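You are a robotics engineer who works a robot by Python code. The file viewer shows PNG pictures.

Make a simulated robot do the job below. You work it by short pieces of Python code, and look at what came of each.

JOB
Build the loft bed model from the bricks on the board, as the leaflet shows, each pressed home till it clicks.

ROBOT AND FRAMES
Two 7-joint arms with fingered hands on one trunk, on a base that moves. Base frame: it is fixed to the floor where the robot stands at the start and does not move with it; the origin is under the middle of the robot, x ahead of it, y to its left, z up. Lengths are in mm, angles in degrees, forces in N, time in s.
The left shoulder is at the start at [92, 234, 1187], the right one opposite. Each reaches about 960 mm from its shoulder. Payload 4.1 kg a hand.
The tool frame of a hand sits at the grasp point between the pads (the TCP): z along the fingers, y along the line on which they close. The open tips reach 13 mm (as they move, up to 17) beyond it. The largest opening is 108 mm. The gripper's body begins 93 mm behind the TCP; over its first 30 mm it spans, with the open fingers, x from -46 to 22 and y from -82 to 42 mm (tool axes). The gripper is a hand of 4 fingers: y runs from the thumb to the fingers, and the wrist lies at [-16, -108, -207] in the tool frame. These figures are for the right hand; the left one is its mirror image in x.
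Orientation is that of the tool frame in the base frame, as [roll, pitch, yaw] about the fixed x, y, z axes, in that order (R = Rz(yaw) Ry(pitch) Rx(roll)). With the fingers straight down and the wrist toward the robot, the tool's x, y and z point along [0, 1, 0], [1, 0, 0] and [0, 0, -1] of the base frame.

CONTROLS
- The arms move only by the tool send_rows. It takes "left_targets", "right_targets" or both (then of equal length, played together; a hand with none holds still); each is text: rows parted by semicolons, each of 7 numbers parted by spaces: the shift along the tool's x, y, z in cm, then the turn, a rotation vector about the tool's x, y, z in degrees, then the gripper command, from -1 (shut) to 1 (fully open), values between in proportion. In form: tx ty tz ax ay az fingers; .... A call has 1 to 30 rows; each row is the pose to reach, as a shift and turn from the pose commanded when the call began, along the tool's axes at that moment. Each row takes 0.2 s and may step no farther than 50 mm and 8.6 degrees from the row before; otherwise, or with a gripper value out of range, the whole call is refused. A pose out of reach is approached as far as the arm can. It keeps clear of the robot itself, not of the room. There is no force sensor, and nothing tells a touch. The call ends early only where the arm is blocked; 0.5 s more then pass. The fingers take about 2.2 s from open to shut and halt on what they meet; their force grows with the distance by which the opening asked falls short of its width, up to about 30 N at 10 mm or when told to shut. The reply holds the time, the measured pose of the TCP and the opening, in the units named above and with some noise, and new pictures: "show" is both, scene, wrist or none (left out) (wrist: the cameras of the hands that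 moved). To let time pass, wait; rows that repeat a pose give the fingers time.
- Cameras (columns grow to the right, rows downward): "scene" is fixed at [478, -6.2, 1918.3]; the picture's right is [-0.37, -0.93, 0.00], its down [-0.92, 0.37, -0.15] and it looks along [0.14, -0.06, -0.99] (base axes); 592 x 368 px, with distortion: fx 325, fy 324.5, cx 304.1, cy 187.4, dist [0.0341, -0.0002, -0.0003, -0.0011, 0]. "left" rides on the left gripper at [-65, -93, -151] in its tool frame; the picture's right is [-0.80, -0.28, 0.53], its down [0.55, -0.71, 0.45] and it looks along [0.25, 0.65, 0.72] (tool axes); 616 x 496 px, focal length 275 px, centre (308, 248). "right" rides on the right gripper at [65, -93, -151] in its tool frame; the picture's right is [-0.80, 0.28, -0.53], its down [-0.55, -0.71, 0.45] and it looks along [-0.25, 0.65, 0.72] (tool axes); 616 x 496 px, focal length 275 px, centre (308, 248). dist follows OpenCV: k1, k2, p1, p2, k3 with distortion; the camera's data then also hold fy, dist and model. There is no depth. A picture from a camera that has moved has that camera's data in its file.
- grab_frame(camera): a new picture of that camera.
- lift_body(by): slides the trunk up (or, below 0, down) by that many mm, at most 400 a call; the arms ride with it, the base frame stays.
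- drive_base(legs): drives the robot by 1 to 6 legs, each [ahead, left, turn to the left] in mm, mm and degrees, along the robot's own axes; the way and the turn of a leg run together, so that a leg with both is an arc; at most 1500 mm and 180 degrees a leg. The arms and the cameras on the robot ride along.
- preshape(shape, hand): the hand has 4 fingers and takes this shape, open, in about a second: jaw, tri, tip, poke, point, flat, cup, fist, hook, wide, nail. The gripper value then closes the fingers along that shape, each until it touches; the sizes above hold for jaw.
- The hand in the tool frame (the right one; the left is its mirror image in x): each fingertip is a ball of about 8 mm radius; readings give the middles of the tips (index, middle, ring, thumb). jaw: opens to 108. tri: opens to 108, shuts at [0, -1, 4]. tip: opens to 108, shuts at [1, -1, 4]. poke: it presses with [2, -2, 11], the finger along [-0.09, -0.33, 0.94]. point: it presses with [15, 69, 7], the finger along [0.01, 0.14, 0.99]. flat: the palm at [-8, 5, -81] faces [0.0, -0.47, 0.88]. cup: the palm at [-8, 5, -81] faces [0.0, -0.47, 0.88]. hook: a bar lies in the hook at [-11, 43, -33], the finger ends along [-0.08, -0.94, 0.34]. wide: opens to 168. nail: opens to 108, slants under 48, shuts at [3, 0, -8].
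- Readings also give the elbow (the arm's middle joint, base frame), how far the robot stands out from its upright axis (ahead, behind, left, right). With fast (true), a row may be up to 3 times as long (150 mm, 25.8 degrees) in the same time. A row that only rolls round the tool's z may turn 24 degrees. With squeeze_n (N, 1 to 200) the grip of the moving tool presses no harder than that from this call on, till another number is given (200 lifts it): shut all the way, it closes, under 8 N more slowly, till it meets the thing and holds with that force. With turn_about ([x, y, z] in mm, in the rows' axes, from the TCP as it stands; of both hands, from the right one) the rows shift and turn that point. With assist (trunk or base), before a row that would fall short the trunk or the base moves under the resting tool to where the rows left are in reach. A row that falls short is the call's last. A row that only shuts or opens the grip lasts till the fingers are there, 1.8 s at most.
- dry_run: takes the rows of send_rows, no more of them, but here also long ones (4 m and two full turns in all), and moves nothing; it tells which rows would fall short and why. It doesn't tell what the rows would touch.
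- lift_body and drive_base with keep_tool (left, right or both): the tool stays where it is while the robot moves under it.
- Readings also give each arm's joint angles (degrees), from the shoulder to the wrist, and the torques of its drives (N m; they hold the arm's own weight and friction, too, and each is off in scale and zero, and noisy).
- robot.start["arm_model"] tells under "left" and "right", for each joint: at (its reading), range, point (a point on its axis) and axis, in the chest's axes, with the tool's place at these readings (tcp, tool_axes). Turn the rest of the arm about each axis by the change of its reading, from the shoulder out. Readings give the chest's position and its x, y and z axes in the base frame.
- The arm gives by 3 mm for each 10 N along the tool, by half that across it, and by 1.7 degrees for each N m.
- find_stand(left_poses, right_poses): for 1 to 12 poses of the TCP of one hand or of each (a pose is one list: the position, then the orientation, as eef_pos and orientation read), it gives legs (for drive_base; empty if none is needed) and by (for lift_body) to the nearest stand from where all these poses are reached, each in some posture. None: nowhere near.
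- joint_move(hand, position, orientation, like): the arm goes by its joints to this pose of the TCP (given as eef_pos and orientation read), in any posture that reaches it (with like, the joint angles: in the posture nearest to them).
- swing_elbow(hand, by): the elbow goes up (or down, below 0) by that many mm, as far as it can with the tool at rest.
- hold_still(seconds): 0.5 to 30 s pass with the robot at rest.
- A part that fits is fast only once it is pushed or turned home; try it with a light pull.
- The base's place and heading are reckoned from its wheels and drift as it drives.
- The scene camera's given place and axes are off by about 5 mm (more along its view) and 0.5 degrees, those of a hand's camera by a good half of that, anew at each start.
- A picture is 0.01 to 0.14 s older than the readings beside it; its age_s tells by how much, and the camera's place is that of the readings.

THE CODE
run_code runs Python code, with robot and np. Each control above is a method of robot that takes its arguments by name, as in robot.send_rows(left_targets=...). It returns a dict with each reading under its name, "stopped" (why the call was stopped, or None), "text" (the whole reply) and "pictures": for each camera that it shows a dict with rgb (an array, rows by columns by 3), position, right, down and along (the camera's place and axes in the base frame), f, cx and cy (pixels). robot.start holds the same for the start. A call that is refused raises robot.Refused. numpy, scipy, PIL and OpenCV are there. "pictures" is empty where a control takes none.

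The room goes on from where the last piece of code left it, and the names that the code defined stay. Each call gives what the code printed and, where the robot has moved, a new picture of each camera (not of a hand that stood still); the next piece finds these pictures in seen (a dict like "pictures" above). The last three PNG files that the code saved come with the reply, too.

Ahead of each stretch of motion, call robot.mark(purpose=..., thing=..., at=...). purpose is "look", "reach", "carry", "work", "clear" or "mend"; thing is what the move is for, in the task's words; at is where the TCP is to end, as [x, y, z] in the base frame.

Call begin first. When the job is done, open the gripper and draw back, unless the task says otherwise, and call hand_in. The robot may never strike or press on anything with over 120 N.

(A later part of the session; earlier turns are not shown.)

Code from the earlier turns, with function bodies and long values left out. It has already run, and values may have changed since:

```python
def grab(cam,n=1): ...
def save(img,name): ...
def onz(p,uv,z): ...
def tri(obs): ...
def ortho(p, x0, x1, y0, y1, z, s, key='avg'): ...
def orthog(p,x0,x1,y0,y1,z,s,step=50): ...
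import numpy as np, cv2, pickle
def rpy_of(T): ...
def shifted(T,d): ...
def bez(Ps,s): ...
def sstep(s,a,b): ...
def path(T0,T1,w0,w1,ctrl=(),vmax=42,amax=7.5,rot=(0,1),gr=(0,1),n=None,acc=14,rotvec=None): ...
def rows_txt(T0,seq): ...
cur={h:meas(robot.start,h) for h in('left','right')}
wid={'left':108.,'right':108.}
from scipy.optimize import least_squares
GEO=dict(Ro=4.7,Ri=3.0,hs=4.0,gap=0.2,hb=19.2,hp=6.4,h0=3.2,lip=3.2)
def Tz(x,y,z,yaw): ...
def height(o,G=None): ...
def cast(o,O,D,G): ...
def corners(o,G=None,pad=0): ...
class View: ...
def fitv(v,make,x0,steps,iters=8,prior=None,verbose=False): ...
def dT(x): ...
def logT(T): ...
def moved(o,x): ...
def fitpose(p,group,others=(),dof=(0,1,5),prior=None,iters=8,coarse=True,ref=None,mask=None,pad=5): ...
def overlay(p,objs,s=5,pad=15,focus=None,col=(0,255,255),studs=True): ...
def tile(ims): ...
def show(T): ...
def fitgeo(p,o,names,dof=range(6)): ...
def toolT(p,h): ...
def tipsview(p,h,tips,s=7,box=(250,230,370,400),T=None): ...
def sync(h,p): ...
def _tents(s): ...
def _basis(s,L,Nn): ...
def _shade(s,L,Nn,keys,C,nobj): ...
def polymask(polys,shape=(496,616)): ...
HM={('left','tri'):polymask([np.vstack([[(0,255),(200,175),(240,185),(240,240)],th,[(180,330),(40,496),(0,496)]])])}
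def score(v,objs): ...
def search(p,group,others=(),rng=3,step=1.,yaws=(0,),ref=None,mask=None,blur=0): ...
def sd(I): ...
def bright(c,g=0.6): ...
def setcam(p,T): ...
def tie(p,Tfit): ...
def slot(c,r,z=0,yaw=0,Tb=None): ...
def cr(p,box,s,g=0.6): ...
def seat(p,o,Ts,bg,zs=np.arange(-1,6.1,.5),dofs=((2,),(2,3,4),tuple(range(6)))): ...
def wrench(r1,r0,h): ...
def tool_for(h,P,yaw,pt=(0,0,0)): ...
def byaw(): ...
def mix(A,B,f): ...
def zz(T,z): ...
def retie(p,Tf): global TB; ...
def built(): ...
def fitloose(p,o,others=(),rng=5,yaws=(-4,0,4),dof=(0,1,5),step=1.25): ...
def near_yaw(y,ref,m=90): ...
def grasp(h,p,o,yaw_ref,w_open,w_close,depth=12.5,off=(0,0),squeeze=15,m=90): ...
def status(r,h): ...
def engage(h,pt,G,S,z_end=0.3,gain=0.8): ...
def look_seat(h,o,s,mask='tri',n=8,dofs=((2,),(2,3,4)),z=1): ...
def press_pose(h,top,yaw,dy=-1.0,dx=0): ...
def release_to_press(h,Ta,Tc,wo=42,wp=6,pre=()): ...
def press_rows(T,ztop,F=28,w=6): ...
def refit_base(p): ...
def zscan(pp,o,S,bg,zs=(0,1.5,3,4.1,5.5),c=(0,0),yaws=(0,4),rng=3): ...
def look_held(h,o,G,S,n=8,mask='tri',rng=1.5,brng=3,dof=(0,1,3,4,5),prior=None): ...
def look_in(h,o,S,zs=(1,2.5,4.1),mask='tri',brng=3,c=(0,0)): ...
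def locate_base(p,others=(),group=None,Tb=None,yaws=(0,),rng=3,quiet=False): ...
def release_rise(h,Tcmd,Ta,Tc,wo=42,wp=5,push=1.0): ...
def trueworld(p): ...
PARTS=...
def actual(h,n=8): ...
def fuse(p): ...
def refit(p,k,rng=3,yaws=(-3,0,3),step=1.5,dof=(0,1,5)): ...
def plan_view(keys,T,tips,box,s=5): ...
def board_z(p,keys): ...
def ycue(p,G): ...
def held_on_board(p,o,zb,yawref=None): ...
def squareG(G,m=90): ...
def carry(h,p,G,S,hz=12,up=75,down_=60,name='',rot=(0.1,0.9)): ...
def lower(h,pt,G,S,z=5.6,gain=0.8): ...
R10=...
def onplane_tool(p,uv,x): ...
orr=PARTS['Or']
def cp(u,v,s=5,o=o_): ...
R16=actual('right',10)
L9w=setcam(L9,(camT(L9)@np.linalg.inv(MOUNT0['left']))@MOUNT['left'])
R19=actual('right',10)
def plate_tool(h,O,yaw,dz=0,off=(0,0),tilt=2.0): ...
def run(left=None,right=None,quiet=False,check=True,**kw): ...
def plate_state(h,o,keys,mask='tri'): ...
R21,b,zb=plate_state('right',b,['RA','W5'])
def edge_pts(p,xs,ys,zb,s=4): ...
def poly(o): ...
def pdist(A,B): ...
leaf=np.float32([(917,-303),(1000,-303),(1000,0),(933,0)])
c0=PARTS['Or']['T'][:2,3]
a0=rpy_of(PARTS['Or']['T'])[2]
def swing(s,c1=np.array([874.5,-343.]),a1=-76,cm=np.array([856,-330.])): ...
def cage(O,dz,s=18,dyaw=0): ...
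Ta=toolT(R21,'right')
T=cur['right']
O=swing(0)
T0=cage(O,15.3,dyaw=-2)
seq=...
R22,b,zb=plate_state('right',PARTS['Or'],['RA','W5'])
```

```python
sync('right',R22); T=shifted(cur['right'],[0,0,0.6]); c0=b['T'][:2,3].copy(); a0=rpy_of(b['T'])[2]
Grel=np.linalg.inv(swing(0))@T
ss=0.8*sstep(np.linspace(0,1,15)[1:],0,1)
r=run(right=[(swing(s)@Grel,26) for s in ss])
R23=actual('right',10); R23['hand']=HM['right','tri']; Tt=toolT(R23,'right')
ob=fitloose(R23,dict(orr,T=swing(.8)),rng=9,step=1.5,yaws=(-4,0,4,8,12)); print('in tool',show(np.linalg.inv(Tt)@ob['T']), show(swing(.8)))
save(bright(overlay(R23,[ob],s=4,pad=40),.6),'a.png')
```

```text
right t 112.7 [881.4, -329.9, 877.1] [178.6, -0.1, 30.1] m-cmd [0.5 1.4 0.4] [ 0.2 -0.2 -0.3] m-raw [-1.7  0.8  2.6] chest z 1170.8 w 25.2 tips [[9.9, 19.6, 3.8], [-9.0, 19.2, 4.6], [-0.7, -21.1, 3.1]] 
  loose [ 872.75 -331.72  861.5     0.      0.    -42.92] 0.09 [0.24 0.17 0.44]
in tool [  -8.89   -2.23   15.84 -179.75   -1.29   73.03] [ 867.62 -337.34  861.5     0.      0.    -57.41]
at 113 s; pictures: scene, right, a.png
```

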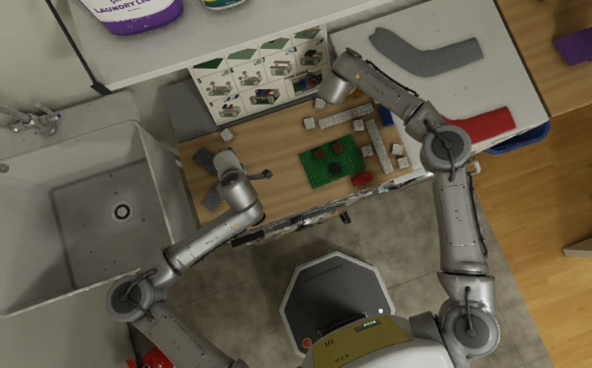

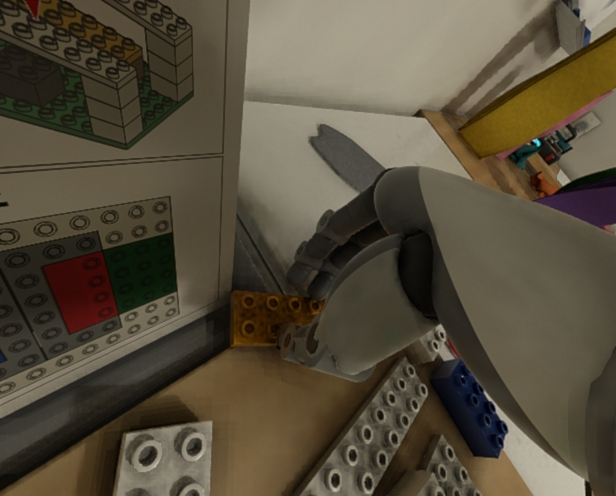

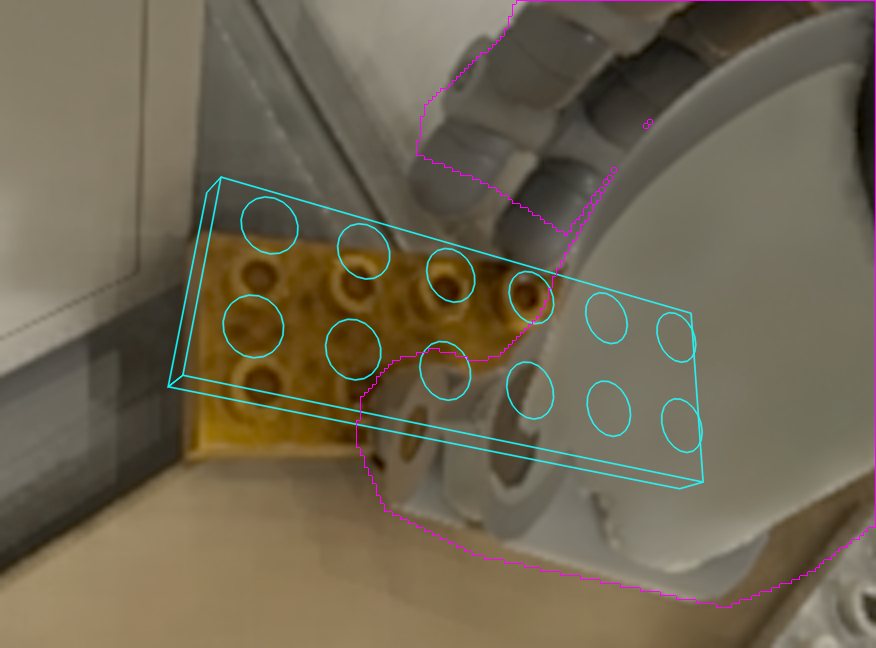

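```python
def from_studs(p,o,uvs,loc,z0):
    X=onz(p,uvs,z0+height(o)+GEO['hs'])[:,:2]; L=np.array(loc,float)
    def f(x): c,s=np.cos(np.radians(x[2])),np.sin(np.radians(x[2])); return (L@np.array([[c,s],[-s,c]])+x[:2]-X).ravel()
    s=min((least_squares(f,[*X.mean(0),a]) for a in(0,120,240)),key=lambda s:s.cost); return dict(o,T=Tz(s.x[0],s.x[1],z0,s.x[2]))
ob=from_studs(R23,orr,[(248,302),(272,304),(294,305),(248,329)],[(8,40),(8,24),(8,8),(-8,40)],861.4); print(show(ob['T']))
R23['hand']=np.maximum(HM['right','tri'],polymask([[(276,322),(300,318),(320,315),(320,350),(274,350)]]))
ob=fitloose(R23,ob,rng=2,step=1,yaws=(-2,0,2),dof=range(6)); print('in tool',show(np.linalg.inv(Tt)@ob['T'])); O=ob['T']
print('COM inset',880.5+(O[1,3]+340)*0.054-O[0,3],'leaf',pdist(poly(ob),leaf),poly(ob).round(0).tolist())
print([ (np.linalg.inv(O)@Tt@[*t,1])[:3].round(1) for t in R23['tips'][[0,1,3]]])
save(bright(overlay(R23,[ob],s=4,pad=40),.6),'a.png')
```

```text
[ 871.09 -330.32  861.4     0.      0.    -32.83]
  loose [ 871.4  -331.58  860.62    0.04   -0.26  -33.07] 0.65 [0.1  0.11 0.18 0.19 0.25 0.11]
in tool [  -9.99   -3.05   16.71 -179.49   -0.97   63.18]
COM inset 9.556190790947994 leaf 6.145943263750687 [[832.0, -363.0], [884.0, -283.0], [911.0, -300.0], [859.0, -381.0]]
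[array([29. ,  7.6, 13.3]), array([20.1, -9. , 12.5]), array([-12.1,  16.6,  13.3])]
at 113 s; pictures: a.png
```

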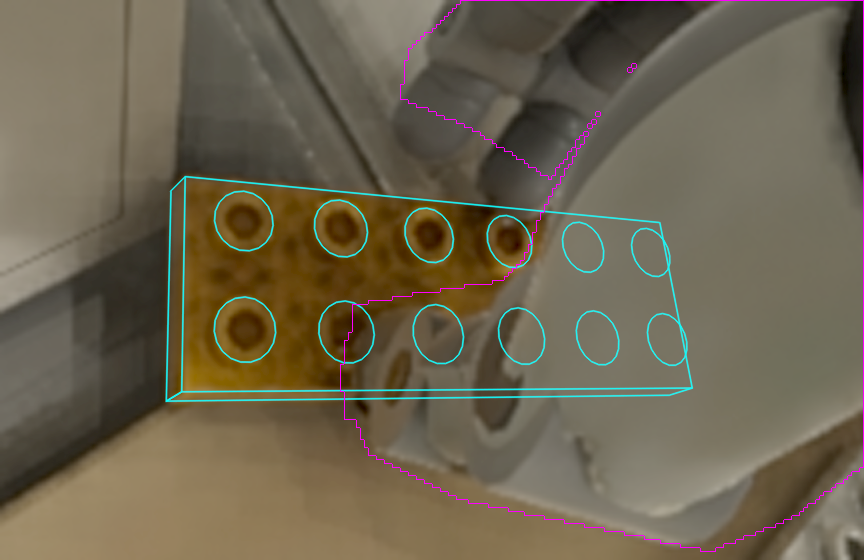

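```python
O=Tz(O[0,3],O[1,3],861.3,rpy_of(O)[2]); sync('right',R23); T=cur['right']
def on_top(O,ly,dz,lx=0,dyaw=0): return tool_for('right',(O@[lx,ly,0,1])[:3]+[0,0,10.5+11.3+dz],rpy_of(O)[2]+dyaw,(0,0,0))@dT([0,0,0,-3,0,0])
T1=on_top(O,-32,5)
seq=[(shifted(T,[0,0,4]),26),(shifted(T,[0,0,10]),26)]
seq+=path(seq[-1][0],T1,26,6,ctrl=[(T[:3,3]+T1[:3,3])/2+[0,0,14]],vmax=12,acc=8,gr=(0,.7))
seq+=[(T1,6)]
r=run(right=seq,squeeze_n=15); r0=r
R24=actual('right',10); R24['hand']=HM['right','press']; Tt=toolT(R24,'right')
ob=fitloose(R24,dict(orr,T=O),rng=3,step=1,yaws=(-3,0,3),dof=(0,1,2,5)); O=ob['T']
print([ (np.linalg.inv(O)@Tt@[*t,1])[:3].round(1) for t in R24['tips'][[0,1,3]]])
save(bright(overlay(R24,[ob],s=4,pad=30),.6),'a.png')
```

```text
right t 114.8 [854.6, -358.8, 887.3] [176.4, 0.2, 56.8] m-cmd [ 0.7 -0.4 -0.8] [-0.5 -0.4 -0.1] m-raw [-1.2  1.4  2. ] chest z 1171.4 w 7.1 tips [[9.0, 9.7, 3.9], [-9.5, 9.5, 3.4], [1.0, -7.9, 2.1]] 
  loose [ 870.93 -333.78  860.85    0.      0.    -36.65] 0.7 [0.07 0.02 0.11 0.05]
[array([ 11. , -20.7,  22.5]), array([ 11.8, -39.2,  23.1]), array([ -6.2, -29.8,  23.3])]
at 115 s; pictures: scene, right, a.png
```

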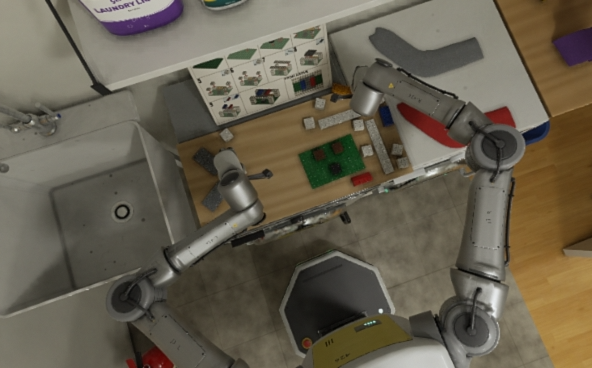

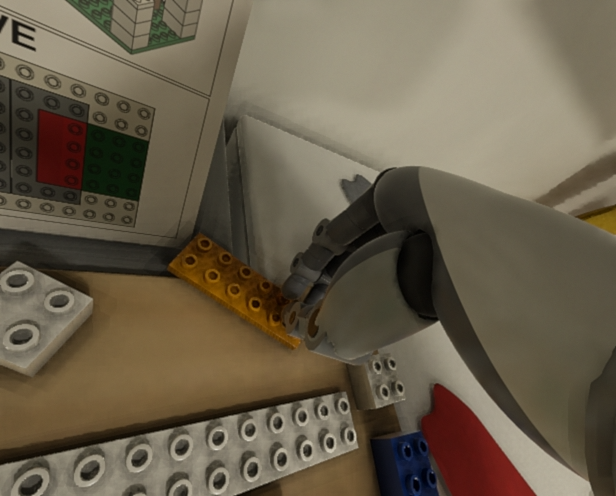

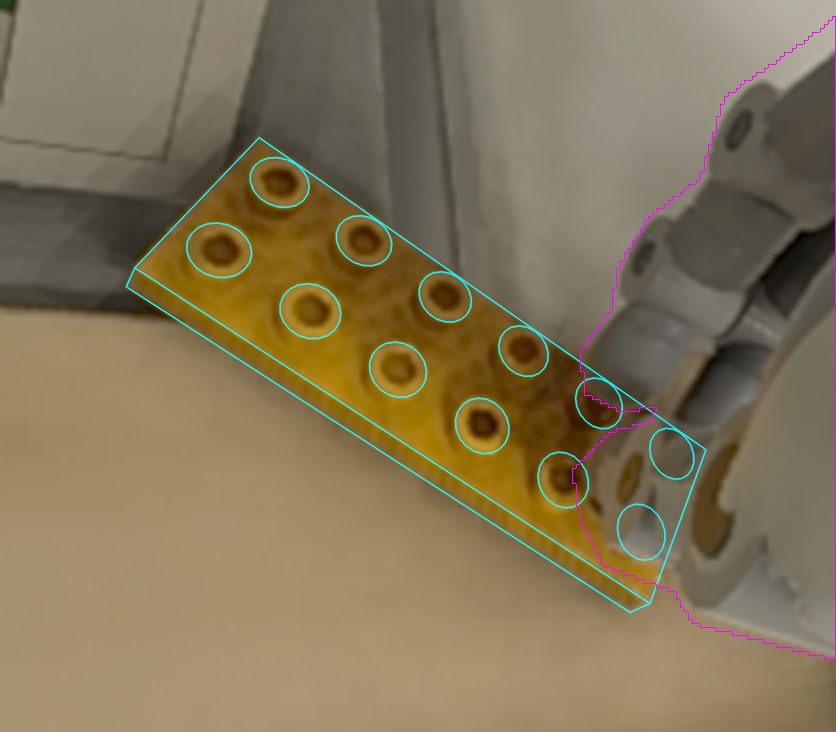

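```python
sync('right',R24); T=cur['right']; O0=O.copy(); piv=(O0@[0,18,0,1])[:3]; a0=rpy_of(O0)[2]
def ph1(s): return Tz(*(piv+s*np.array([0,-6,0])),a0+(-74-a0)*s)@Tz(0,-18,0,0)
seq=[(on_top(O0,-32,2,lx=-0.5),6),(on_top(O0,-32,-1,lx=-0.5),6),(on_top(O0,-32,-2.8,lx=-0.5),6)]
seq+=[(on_top(ph1(s),-32,-2.8,lx=-0.5),6) for s in sstep(np.linspace(0,1,10)[1:],0,1)]
r=run(right=seq); print(wrench(r,r0,'right'))
R25=actual('right',10); R25['hand']=HM['right','press']; Tt=toolT(R25,'right')
ob=fitloose(R25,dict(orr,T=ph1(1)@Tz(0,-32,0,6)@Tz(0,32,0,0)),rng=8,step=2,yaws=(-6,-2,2,6,10),dof=(0,1,2,5)); O=ob['T']; print(show(ph1(1)))
print([ (np.linalg.inv(O)@Tt@[*t,1])[:3].round(1) for t in R25['tips'][[0,1,3]]],'COM inset',880.5+(O[1,3]+340)*0.054-O[0,3])
save(bright(overlay(R25,[ob],s=4,pad=30),.6),'a.png')
```

```text
right t 117.5 [834.9, -339.2, 880.6] [177.1, 0.0, 16.1] m-cmd [ 1.4 -0.6  0.7] [0.1 0.  0.1] m-raw [-0.1  0.7  2. ] chest z 1170.6 w 7.1 tips [[9.0, 12.0, 4.1], [-8.2, 11.1, 4.2], [0.7, -12.2, 2.6]] 
[-1.7  0.6 -0.1]
  loose [ 865.35 -326.96  857.21    0.      0.    -55.83] 0.09 [0.44 0.21 0.76 0.39]
[ 864.37 -330.3   860.85    0.      0.    -74.  ]
[array([  6.1, -27.2,  20. ]), array([ -0. , -43.3,  19.9]), array([-19.5, -27.6,  20.3])] COM inset 15.858632429931845
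at 118 s; pictures: scene, right, a.png
```

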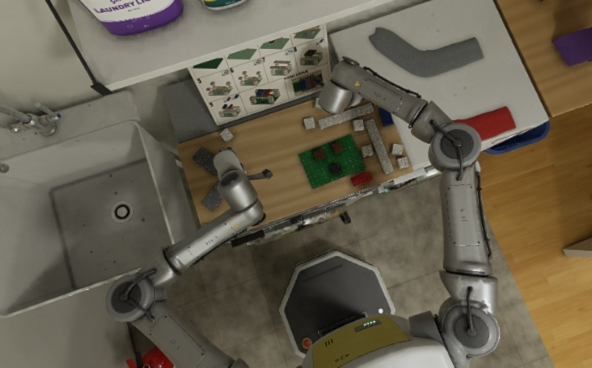

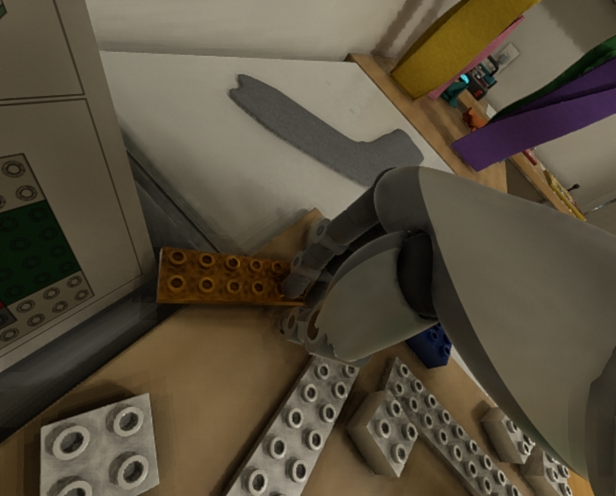

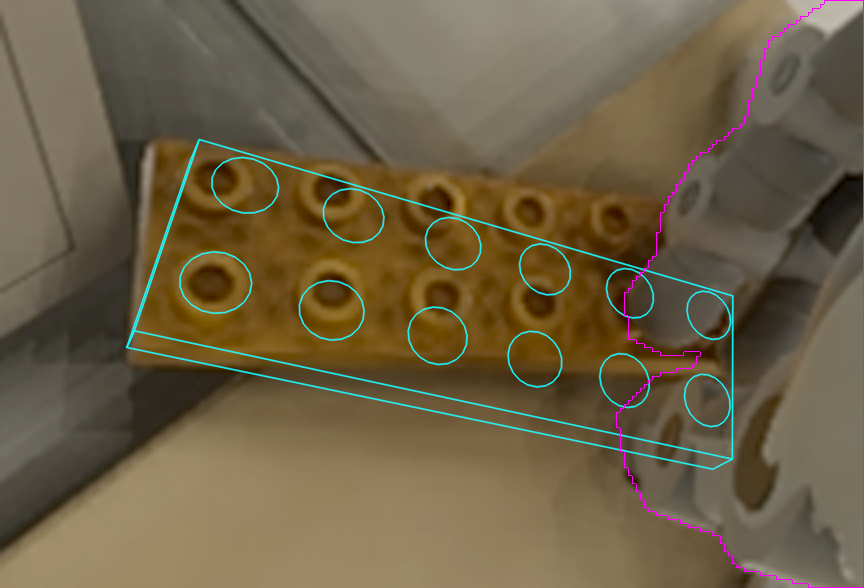

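```python
ob=from_studs(R25,orr,[(177,257),(206,259),(232,262),(176,284),(206,286),(233,288)],[(8,40),(8,24),(8,8),(-8,40),(-8,24),(-8,8)],861.0)
ob=fitloose(R25,ob,rng=2,step=1,yaws=(-2,0,2),dof=range(6)); O=ob['T']
print([ (np.linalg.inv(O)@Tt@[*t,1])[:3].round(1) for t in R25['tips'][[0,1,3]]],'COM inset',880.5+(O[1,3]+340)*0.054-O[0,3], poly(ob).round(0).tolist())
print('leaflet corner',tri([(R25,(157,278)),(R24,(190,255)),(R10,(290.3,261.6)),(L9w,(336.3,146))]))
save(bright(overlay(R25,[ob],s=4,pad=30),.6),'a.png')
```

```text
loose [ 871.65 -329.71  861.4     0.67   -0.66  -43.6 ] 0.72 [0.06 0.04 0.09 0.11 0.16 0.06]
[array([ -6. , -30. ,  16.3]), array([-15.5, -44.4,  16.4]), array([-31.1, -25. ,  16.8])] COM inset 9.402460393973229 [[827.0, -353.0], [893.0, -284.0], [916.0, -306.0], [850.0, -376.0]]
leaflet corner (array([ 905.69, -300.46,  850.43]), [array([ 4. , -1.1]), array([-3.8, -3.3]), array([-2.1,  0.7]), array([ 1. , -0.9])])
at 118 s; pictures: a.png
```

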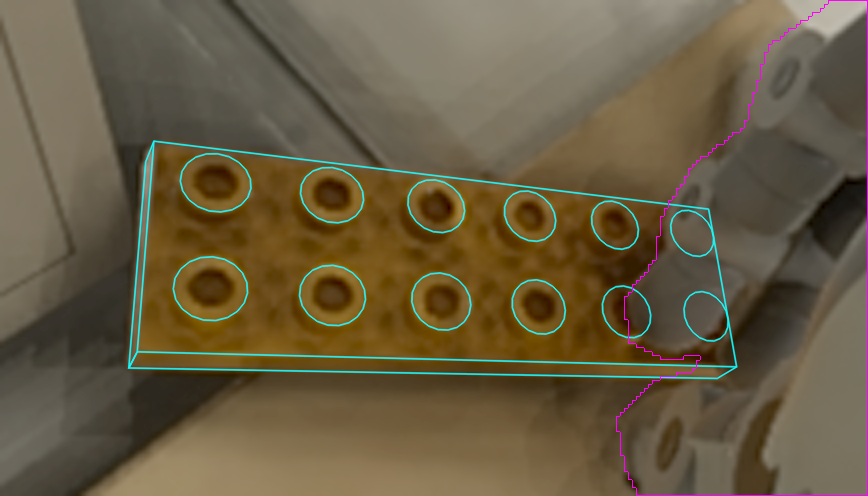

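```python
leaf=np.float32([(905,-304),(1000,-304),(1000,0),(921,0)])
O0=Tz(O[0,3],O[1,3],861.2,rpy_of(O)[2]); c0=O0[:2,3].copy(); a0=rpy_of(O0)[2]
def sw2(s): return Tz(*bez([c0,[856,-346],[866,-349],[872.5,-347]],s),861.2,a0+(-76-a0)*sstep(s,0.15,1))
for s in np.linspace(0,1,6):
    P_=poly(dict(orr,T=sw2(s))); print(round(s,1),show(sw2(s))[[0,1,5]],{k:round(pdist(P_,poly(PARTS[k])),1) for k in('W9','RA')},'leaf',round(pdist(P_,leaf),1))
cur['right']=shifted(Tt,[-0.7,0,-1.0]); T=cur['right']
def cage(O,dz,s=18,dyaw=0,tilt=-2,lx=0): return tool_for('right',(O@[lx,s,0,1])[:3]+[0,0,dz],rpy_of(O)[2]+dyaw,(0,0,0))@dT([0,0,0,tilt,0,0])
T0=cage(O0,14.6,s=16,tilt=-1,lx=0.5); Tu=shifted(T0,[0,0,13])
seq=[(shifted(T,[0,0,6]),6)]; seq+=path(seq[0][0],Tu,6,41,ctrl=[T[:3,3]+[0,0,20],Tu[:3,3]+[0,0,6]],vmax=14,acc=8,gr=(0,.6))
seq+=[(shifted(T0,[0,0,7]),41),(shifted(T0,[0,0,2]),41),(T0,41),(T0,25)]
r=run(right=seq,squeeze_n=2)
R26,b,zb=plate_state('right',dict(orr,T=O0),['W6','RA'])
```

```text
0.0 [ 871.65 -329.71  -43.6 ] {'W9': 15.7, 'RA': 24.8} leaf -6.4
0.2 [ 865.11 -337.96  -43.93] {'W9': 10.9, 'RA': 18.5} leaf 4.1
0.4 [ 863.32 -343.41  -50.36] {'W9': 11.2, 'RA': 14.4} leaf 9.2
0.6 [ 864.89 -346.47  -61.23] {'W9': 16.3, 'RA': 13.0} leaf 7.8
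0.8 [ 868.41 -347.53  -71.46] {'W9': 20.3, 'RA': 15.3} leaf 13.1
1.0 [ 872.5 -347.   -76. ] {'W9': 21.9, 'RA': 19.3} leaf 15.9
right t 121.0 [881.8, -318.7, 877.7] [179.1, 0.1, 46.4] m-cmd [-1.3 -0.2  1.9] [-0.   0.1  0. ] m-raw [-2.5  1.4  3.3] chest z 1170.6 w 25.1 tips [[9.0, 19.4, 4.8], [-8.5, 19.9, 4.2], [-1.1, -21.3, 2.9]] 
board z 862.65 0.84
TCP above board 15.16 tips above board [np.float64(10.6), np.float64(11.3), np.float64(11.9)]
  loose [ 870.05 -329.96  861.6    -0.14   -0.43  -41.64] 0.67 [0.14 0.08 0.21 0.23 0.23 0.14]
part z above board -1.05 in tool [ -15.42   -1.34   16.23 -179.99   -0.43   88.09]
at 121 s; pictures: scene, right
```

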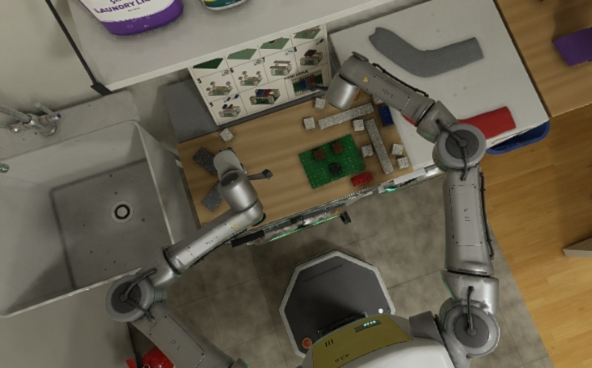

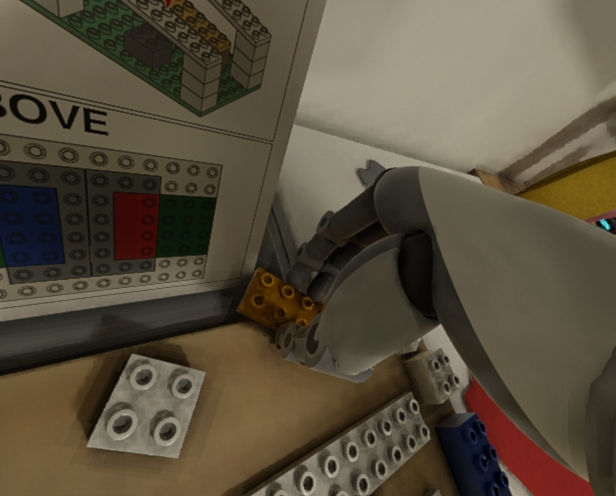

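```python
sync('right',R26); T=shifted(cur['right'],[0,0,-0.8]); c0=b['T'][:2,3].copy(); a0=rpy_of(b['T'])[2]
Grel=np.linalg.inv(sw2(0))@T
r=run(right=[(sw2(s)@Grel,25) for s in 0.7*sstep(np.linspace(0,1,11)[1:],0,1)])
R27=actual('right',10); R27['hand']=HM['right','tri']; Tt=toolT(R27,'right')
ob=fitloose(R27,dict(orr,T=sw2(.7)),rng=6,step=1.5,yaws=(-3,0,3,6,9),dof=(0,1,2,5)); O=ob['T']; print('in tool',show(np.linalg.inv(Tt)@O), show(sw2(.7)))
save(bright(overlay(R27,[ob],s=4,pad=40),.6),'a.png')
```

```text
right t 123.5 [880.4, -341.0, 877.6] [179.4, 0.2, 22.0] m-cmd [-0.8  1.5  0.6] [0.2 0.2 0.1] m-raw [-3.7  2.   4. ] chest z 1171.3 w 26.9 tips [[9.5, 20.1, 3.8], [-9.7, 19.9, 4.1], [-0.7, -22.2, 2.4]] 
  loose [ 860.5  -348.67  858.95    0.      0.    -52.9 ] 0.1 [0.47 0.35 0.83 0.56]
in tool [ -20.81   -0.8    18.67 -179.67   -0.49   74.9 ] [ 866.45 -347.23  861.2     0.      0.    -66.18]
at 124 s; pictures: scene, right, a.png
```

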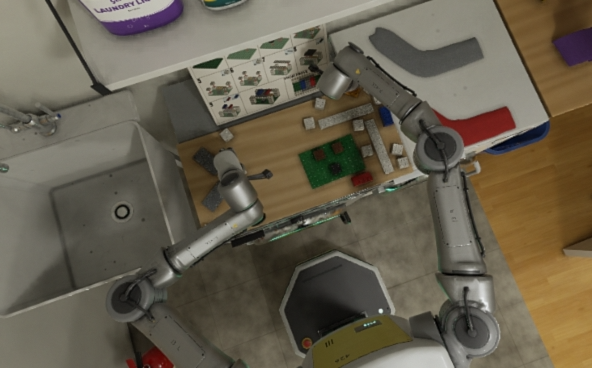

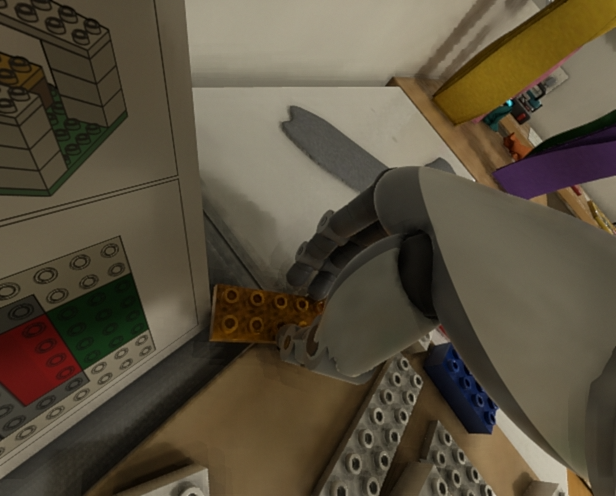

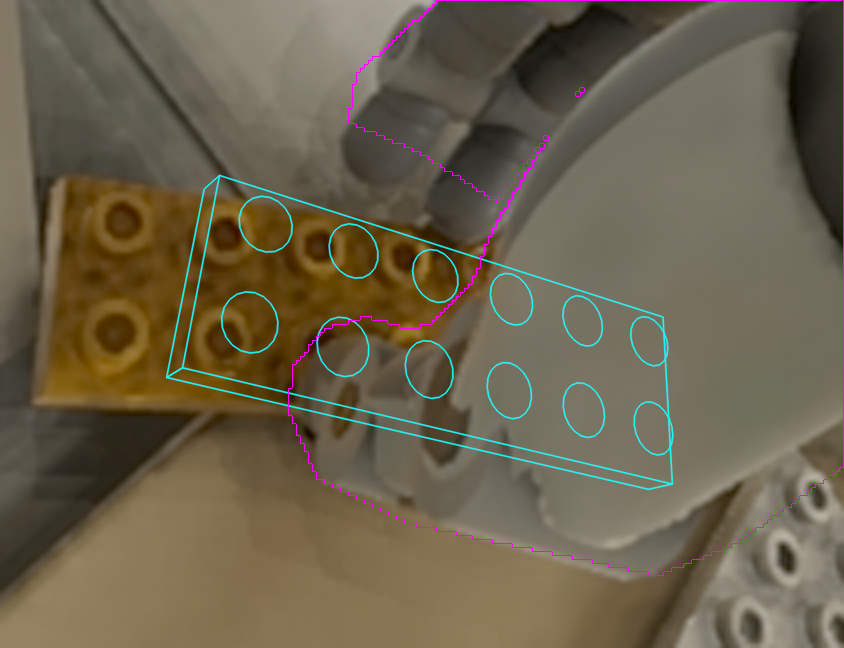

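```python
R27['hand']=np.maximum(HM['right','tri'],polymask([[(276,322),(300,318),(320,315),(320,350),(274,350)]]))
ob=from_studs(R27,orr,[(231,296),(257,299),(280,301),(229,323),(256,325)],[(8,40),(8,24),(8,8),(-8,40),(-8,24)],861.0)
ob=fitloose(R27,ob,rng=2,step=1,yaws=(-2,0,2),dof=range(6)); O=ob['T']
print([ (np.linalg.inv(O)@Tt@[*t,1])[:3].round(1) for t in R27['tips'][[0,1,3]]],'COM inset',880.5+(O[1,3]+340)*0.054-O[0,3], poly(ob).round(0).tolist())
print([ (Tt@[*t,1])[:3].round(1) for t in R27['tips'][[0,1,3]]]); zb=board_z(R27,['RA','Blue'])
save(tile([bright(overlay(R27,[ob],s=4,pad=30),.6)]),'a.png')
```

```text
loose [ 877.73 -334.59  861.41    0.41   -0.17  -43.6 ] 0.72 [0.07 0.06 0.13 0.15 0.21 0.08]
[array([28.7, -2.9, 12.5]), array([ 20.6, -20.3,  12.4]), array([-14. ,   5.3,  13.5])] COM inset 3.0601121492966286 [[833.0, -358.0], [899.0, -289.0], [922.0, -311.0], [856.0, -380.0]]
[array([ 896.4, -356.5,  873.9]), array([ 878.5, -363.6,  873.7]), array([ 871.1, -321.1,  874.9])]
board z 861.5 0.78
at 124 s; pictures: a.png
```

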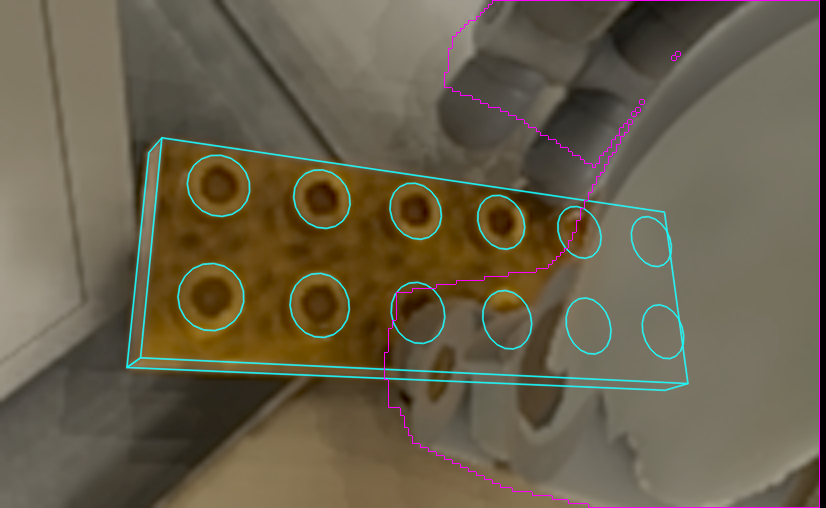

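```python
O0=Tz(O[0,3],O[1,3],861.4,rpy_of(O)[2])
cur['right']=shifted(Tt,[0.5,-0.7,-2.0]); T=cur['right']
def hook(h,O,ly,hgt,fy=18.6,fz=4.2,lx=1.3,dyaw=0): return tool_for(h,(O@[lx,ly,0,1])[:3]+[0,0,hgt],rpy_of(O)[2]+dyaw,(0,fy,fz))
T1=hook('right',O0,-24,23.5)
seq=[(shifted(T,[0,0,4]),25),(shifted(T,[0,0,11]),25)]
seq+=path(seq[-1][0],T1,25,21,ctrl=[(T[:3,3]+T1[:3,3])/2+[0,0,12]],vmax=12,acc=7)
r=run(right=seq+[(T1,21)],squeeze_n=15)
def hook_state(h,o,rng=3,yaws=(-3,0,3),mask='tri'):
    p=actual(h,10); p['hand']=HM[h,mask]; Tt=toolT(p,h)
    ob=fitloose(p,o,rng=rng,step=1.5 if rng>3 else 1,yaws=yaws,dof=(0,1,2,5)); O=ob['T']
    print('tips in part frame',[(np.linalg.inv(O)@Tt@[*t,1])[:3].round(1).tolist() for t in p['tips'][[0,1,3]]])
    return p,ob
HM['right','hook']=np.maximum(HM['right','tri'],polymask([[(286,268),(284,284),(298,294),(312,300),(328,305),(335,280),(300,260)]]))
R28,ob=hook_state('right',dict(orr,T=O0),mask='hook')
save(tile([bright(overlay(R28,[ob],s=4,pad=30),.6)]),'a.png')
```

```text
right t 125.2 [852.0, -340.4, 889.2] [179.5, 0.2, 46.6] m-cmd [ 3.3 -0.4  0.1] [-0.5 -0.2  0.2] m-raw [-0.2  0.5  2.1] chest z 1170.8 w 22.3 tips [[8.7, 18.9, 3.9], [-9.2, 18.8, 4.2], [-1.6, -19.0, 3.2]] 
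  loose [ 881.07 -335.42  861.93    0.      0.    -43.85] 0.7 [0.08 0.03 0.12 0.05]
tips in part frame [[0.4, -15.3, 23.3], [0.5, -33.2, 23.0], [-37.4, -25.9, 23.7]]
at 125 s; pictures: scene, right, a.png
```

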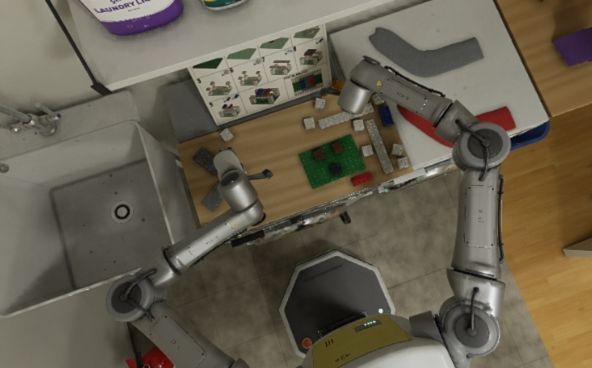

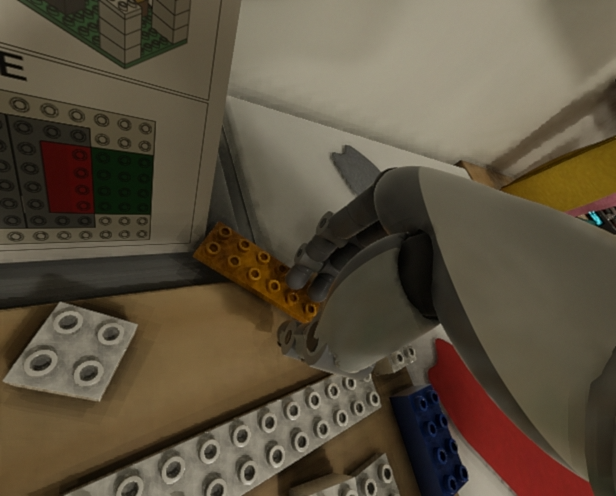

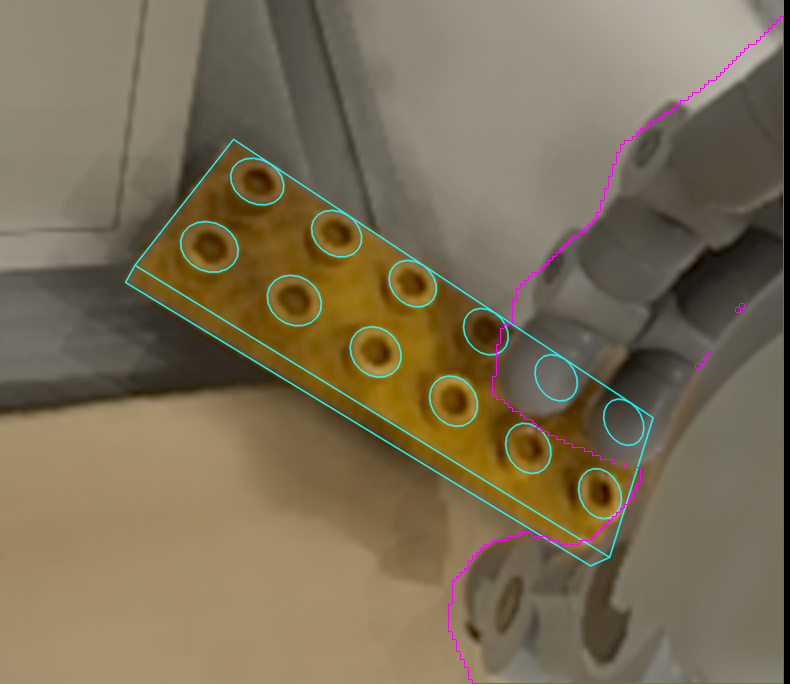

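```python
import inspect
R29,ob2=hook_state('right',ob)
print(show(ob2['T']), show(toolT(R29,'right')), show(cur['right']), wid)
Sx=grab('scene',6)
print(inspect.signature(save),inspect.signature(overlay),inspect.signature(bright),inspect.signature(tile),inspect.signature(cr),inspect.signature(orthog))
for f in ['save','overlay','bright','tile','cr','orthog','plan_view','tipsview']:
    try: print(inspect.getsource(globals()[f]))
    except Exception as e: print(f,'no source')
```

```text
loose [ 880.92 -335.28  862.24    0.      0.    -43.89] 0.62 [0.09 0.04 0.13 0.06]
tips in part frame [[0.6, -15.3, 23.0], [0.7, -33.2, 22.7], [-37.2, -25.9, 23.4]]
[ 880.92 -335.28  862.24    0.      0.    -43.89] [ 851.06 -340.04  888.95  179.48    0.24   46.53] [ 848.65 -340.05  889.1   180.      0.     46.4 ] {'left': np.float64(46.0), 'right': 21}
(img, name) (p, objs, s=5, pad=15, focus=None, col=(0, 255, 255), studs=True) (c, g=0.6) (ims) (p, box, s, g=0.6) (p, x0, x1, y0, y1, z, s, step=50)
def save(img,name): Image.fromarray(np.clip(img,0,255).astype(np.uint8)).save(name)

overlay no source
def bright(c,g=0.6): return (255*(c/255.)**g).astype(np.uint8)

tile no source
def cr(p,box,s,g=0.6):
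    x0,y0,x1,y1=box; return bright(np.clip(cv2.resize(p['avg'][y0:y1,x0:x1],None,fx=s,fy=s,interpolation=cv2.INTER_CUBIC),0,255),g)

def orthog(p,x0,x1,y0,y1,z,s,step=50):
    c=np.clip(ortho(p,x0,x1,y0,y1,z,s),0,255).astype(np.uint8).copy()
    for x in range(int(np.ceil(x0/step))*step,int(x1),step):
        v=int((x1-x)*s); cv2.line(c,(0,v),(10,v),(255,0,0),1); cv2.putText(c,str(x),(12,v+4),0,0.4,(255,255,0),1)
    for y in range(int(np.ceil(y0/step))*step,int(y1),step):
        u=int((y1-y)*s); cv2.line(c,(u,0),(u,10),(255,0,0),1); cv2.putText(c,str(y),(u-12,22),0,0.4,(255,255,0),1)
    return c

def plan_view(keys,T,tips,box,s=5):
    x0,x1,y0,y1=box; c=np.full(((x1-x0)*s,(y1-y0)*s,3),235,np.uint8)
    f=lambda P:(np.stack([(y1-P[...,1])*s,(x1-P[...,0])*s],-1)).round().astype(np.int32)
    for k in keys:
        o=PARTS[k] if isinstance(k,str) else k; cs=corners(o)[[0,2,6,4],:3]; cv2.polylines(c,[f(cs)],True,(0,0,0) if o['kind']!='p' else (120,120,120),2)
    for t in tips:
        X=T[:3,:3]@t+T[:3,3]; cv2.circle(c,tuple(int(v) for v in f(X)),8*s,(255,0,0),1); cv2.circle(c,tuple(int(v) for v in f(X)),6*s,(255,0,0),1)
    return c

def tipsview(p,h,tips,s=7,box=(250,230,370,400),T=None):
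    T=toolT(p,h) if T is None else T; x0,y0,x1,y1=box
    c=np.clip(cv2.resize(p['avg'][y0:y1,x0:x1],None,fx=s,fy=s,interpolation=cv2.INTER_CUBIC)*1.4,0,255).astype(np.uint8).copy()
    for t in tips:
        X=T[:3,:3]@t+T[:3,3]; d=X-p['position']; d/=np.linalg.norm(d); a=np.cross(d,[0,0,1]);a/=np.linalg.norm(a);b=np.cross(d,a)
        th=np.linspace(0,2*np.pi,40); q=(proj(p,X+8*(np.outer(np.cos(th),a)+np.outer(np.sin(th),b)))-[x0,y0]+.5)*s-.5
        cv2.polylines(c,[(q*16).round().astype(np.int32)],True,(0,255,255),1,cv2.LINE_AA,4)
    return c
at 125 s; pictures: none, as the robot has not moved
```

```python
save(cr(R29,(0,0,616,496),2),'a.png')
save(bright(orthog(R29,760,960,-460,-200,862,4,step=20)),'b.png')
save(cr(Sx,(0,0,592,368),2),'c.png')
for k,v in PARTS.items(): print(k,show(v['T']),v['nx'] if 'nx' in v else list(v.keys()))
```

```text
W5 [ 808.89 -173.62  862.      0.      0.    -10.12] 2
W6 [ 857.95 -232.2   862.      0.      0.    -32.91] 2
W7 [ 738.32 -321.12  862.      0.      0.    -14.85] 2
W8 [ 647.48 -312.51  862.      0.      0.     -7.55] 2
W9 [ 845.98 -412.01  860.9     0.      0.     24.84] 2
W10 [ 801.8  -421.68  860.9     0.      0.     -2.01] 2
Blue [ 732.99 -419.58  862.      0.      0.     -6.69] 4
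Or [ 853.6  -306.34  861.86    0.      0.     16.22] 2
RA [ 789.01 -298.4   862.      0.      0.     -2.99] 2
RB [ 647.22 -358.18  862.      0.      0.     -2.67] 12
W11 [ 613.87 -406.7   862.      0.      0.    -33.72] 2
W12 [ 565.14 -405.76  862.      0.      0.     -6.71] 2
W2 [745.26 102.79 862.     0.     0.     9.55] 2
G1 [815.28 188.82 862.     0.     0.    28.98] 6
G2 [697.99 203.92 862.     0.     0.   -57.6 ] 6
W3 [597.43 168.4  862.     0.     0.   -10.51] 2
W4 [600.07 255.97 862.     0.     0.   -22.68] 2
W1 [873.29 100.88 862.     0.     0.    17.77] 2
at 125 s; pictures: a.png, b.png, c.png
```

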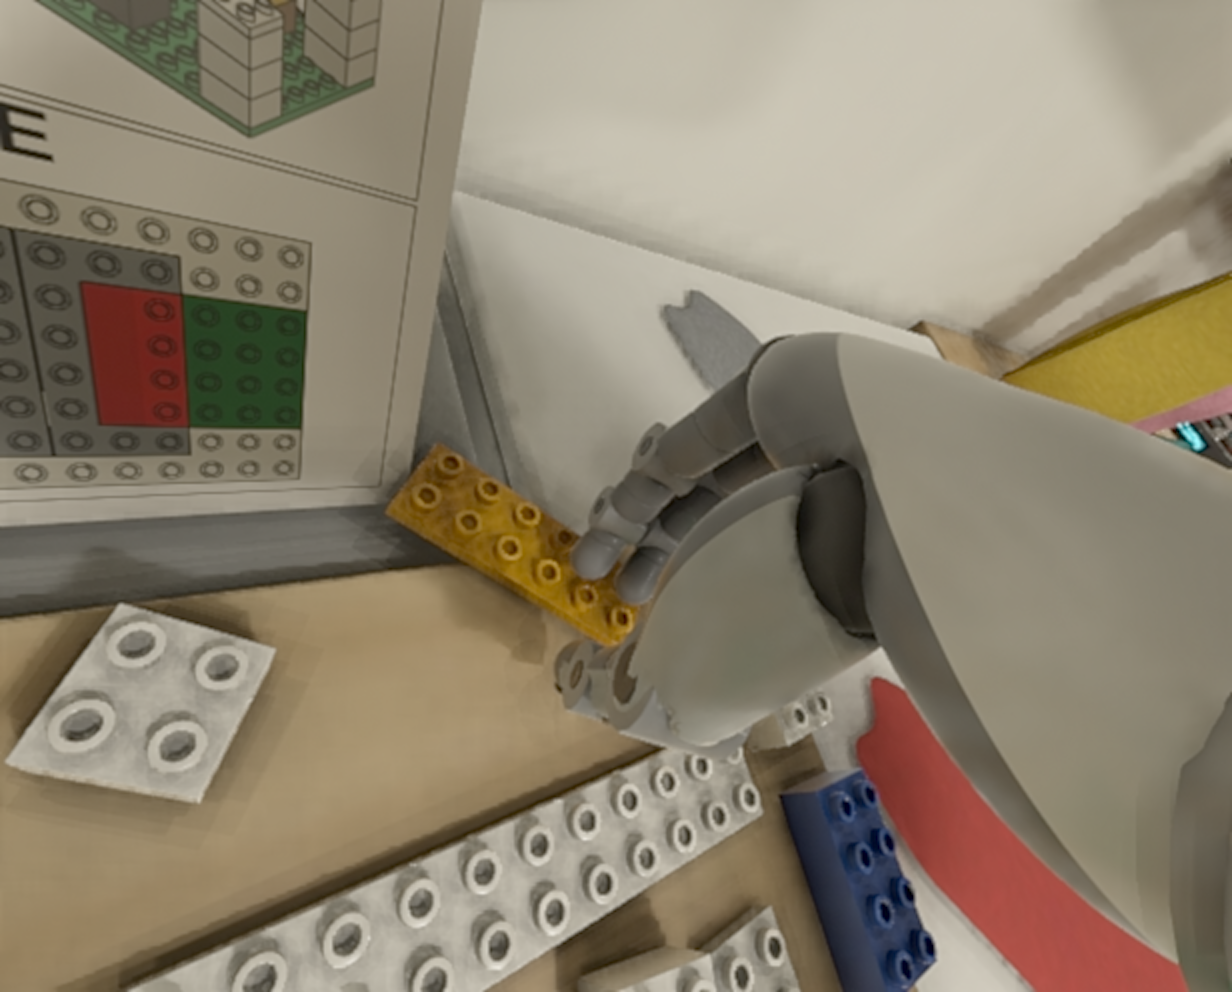

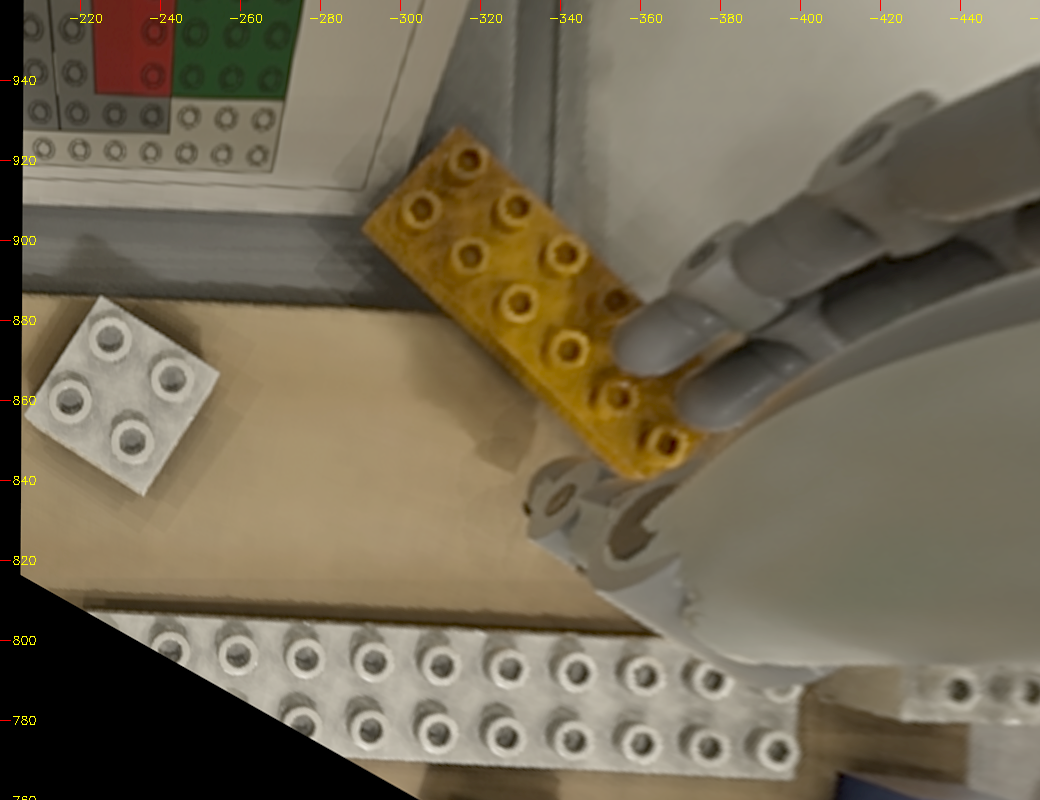

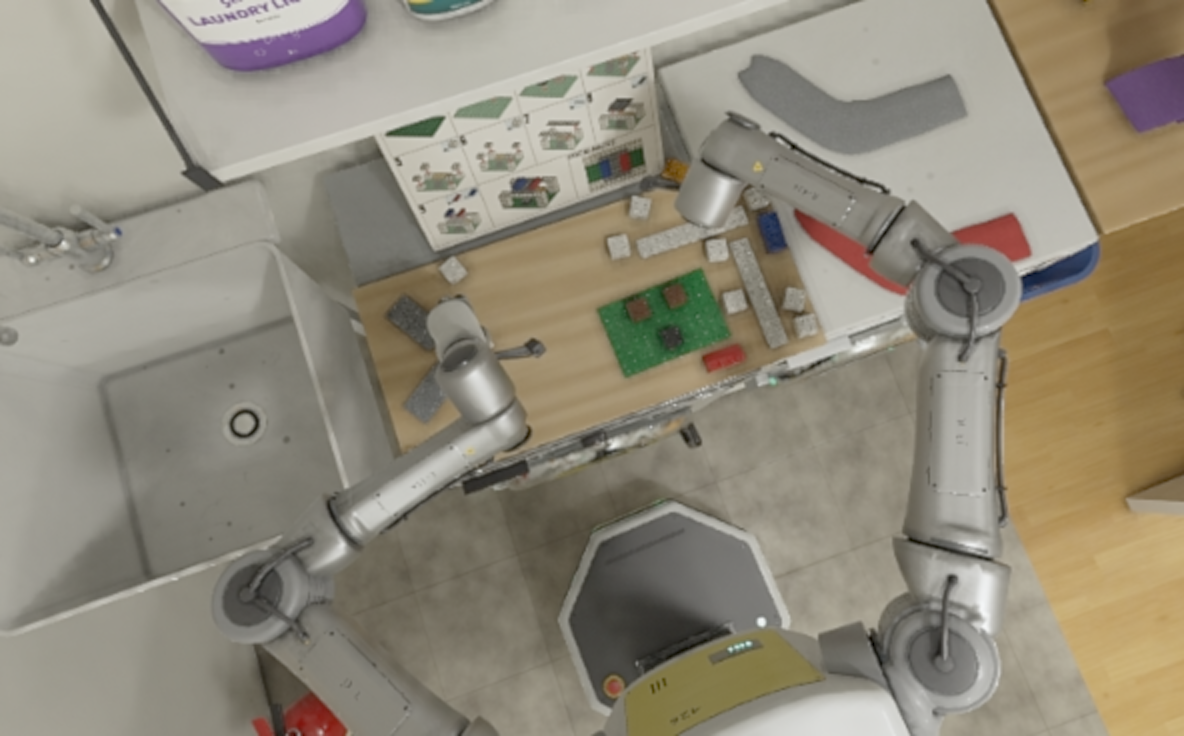

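```python
O0=ob2['T']; c0=O0[:2,3].copy(); a0=rpy_of(O0)[2]
def sw3(s): return Tz(*bez([c0,[864,-340],[864,-349],[873.5,-347]],s),862,a0+(-78-a0)*sstep(s,0.1,1))
for s in np.linspace(0,1,11):
    O=sw3(s); o=dict(ob2,T=O); P_=poly(o)
    Tt=hook('right',O,-24,18.1); thumb=(Tt@[*R29['tips'][3],1])[:3]
    print(round(s,1),O[:2,3].round(1),round(rpy_of(O)[2],1),'leaf',round(pdist(P_,leaf.astype(np.float32)),1),'W9',round(pdist(P_,poly(PARTS['W9'])),1),'RA',round(pdist(P_,poly(PARTS['RA'])),1),'thumb',thumb.round(0),'inside',round(880.5+(O[1,3]+340)*0.054-O[0,3],1))
print(R29['tips'])
zb=board_z(R29,['W6','RA'])
```

```text
0.0 [ 880.9 -335.3] -43.9 leaf -8.8 W9 11.2 RA 34.2 thumb [ 837. -329.  881.] inside -0.2
0.1 [ 876.3 -336.8] -43.9 leaf -4.5 W9 8.3 RA 29.7 thumb [ 832. -330.  881.] inside 4.3
0.2 [ 872.7 -338.5] -45.1 leaf -0.8 W9 7.9 RA 25.7 thumb [ 829. -331.  881.] inside 7.8
0.3 [ 870.1 -340.3] -48.2 leaf 2.2 W9 9.7 RA 21.8 thumb [ 827. -330.  881.] inside 10.4
0.4 [ 868.3 -342. ] -52.7 leaf 4.3 W9 12.2 RA 18.4 thumb [ 826. -329.  881.] inside 12.1
0.5 [ 867.3 -343.7] -58.1 leaf 5.0 W9 15.3 RA 16.0 thumb [ 826. -326.  881.] inside 13.0
0.6 [ 867.1 -345.1] -63.8 leaf 5.8 W9 18.7 RA 14.7 thumb [ 828. -324.  881.] inside 13.1
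0.7 [ 867.7 -346.2] -69.2 leaf 10.2 W9 20.7 RA 14.7 thumb [ 831. -321.  881.] inside 12.4
0.8 [ 869. -347.] -73.7 leaf 14.2 W9 21.7 RA 15.8 thumb [ 834. -319.  881.] inside 11.1
0.9 [ 870.9 -347.3] -76.8 leaf 16.8 W9 22.4 RA 17.8 thumb [ 838. -318.  881.] inside 9.2
1.0 [ 873.5 -347. ] -78.0 leaf 17.4 W9 22.7 RA 20.4 thumb [ 841. -317.  881.] inside 6.6
[[  8.7  18.9   3.9]
 [ -9.2  18.8   4.2]
 [-27.2  -7.7 -60.1]
 [ -1.6 -19.    3.2]]
board z 862.9 0.84
at 125 s; pictures: none, as the robot has not moved
```

```python
sync('right',R29)
robot.mark(purpose='work',thing='orange plate',at=list(hook('right',sw3(0.65),-24,18.3)[:3,3]))
seq=[(hook('right',sw3(0),-24,20.5),21),(hook('right',sw3(0),-24,18.5),21)]
for s in [0.04,0.12,0.22,0.33,0.44,0.55,0.62,0.65]:
    seq.append((hook('right',sw3(s),-24,18.4,dyaw=-3*sstep(s,0.1,0.6)),21))
r=run(right=seq)
R30,ob=hook_state('right',dict(ob2,T=sw3(0.58)),rng=6,yaws=(-6,-3,0,3,6,9,12))
print(show(toolT(R30,'right')),show(cur['right']))
save(bright(orthog(R30,780,960,-440,-240,862,5,step=20)),'b.png')
```

```text
right t 127.5 [838.5, -339.8, 883.9] [-179.7, -0.2, 20.3] m-cmd [-0.8 -0.8 -0.7] [ 0.4 -0.1 -0.2] m-raw [-1.9  0.1  1.1] chest z 1170.9 w 22.6 tips [[8.7, 18.9, 3.9], [-9.2, 18.8, 4.2], [-1.6, -19.0, 3.2]] 
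  loose [ 861.63 -345.06  860.85    0.      0.    -58.08] 0.6 [0.08 0.06 0.14 0.06]
tips in part frame [[2.9, -11.4, 19.4], [-0.8, -28.9, 19.0], [-36.3, -13.8, 20.3]]
[ 838.79 -338.83  884.22 -179.67   -0.13   20.26] [ 839.33 -339.03  884.6   180.      0.     20.46]
at 128 s; pictures: scene, right, b.png
```

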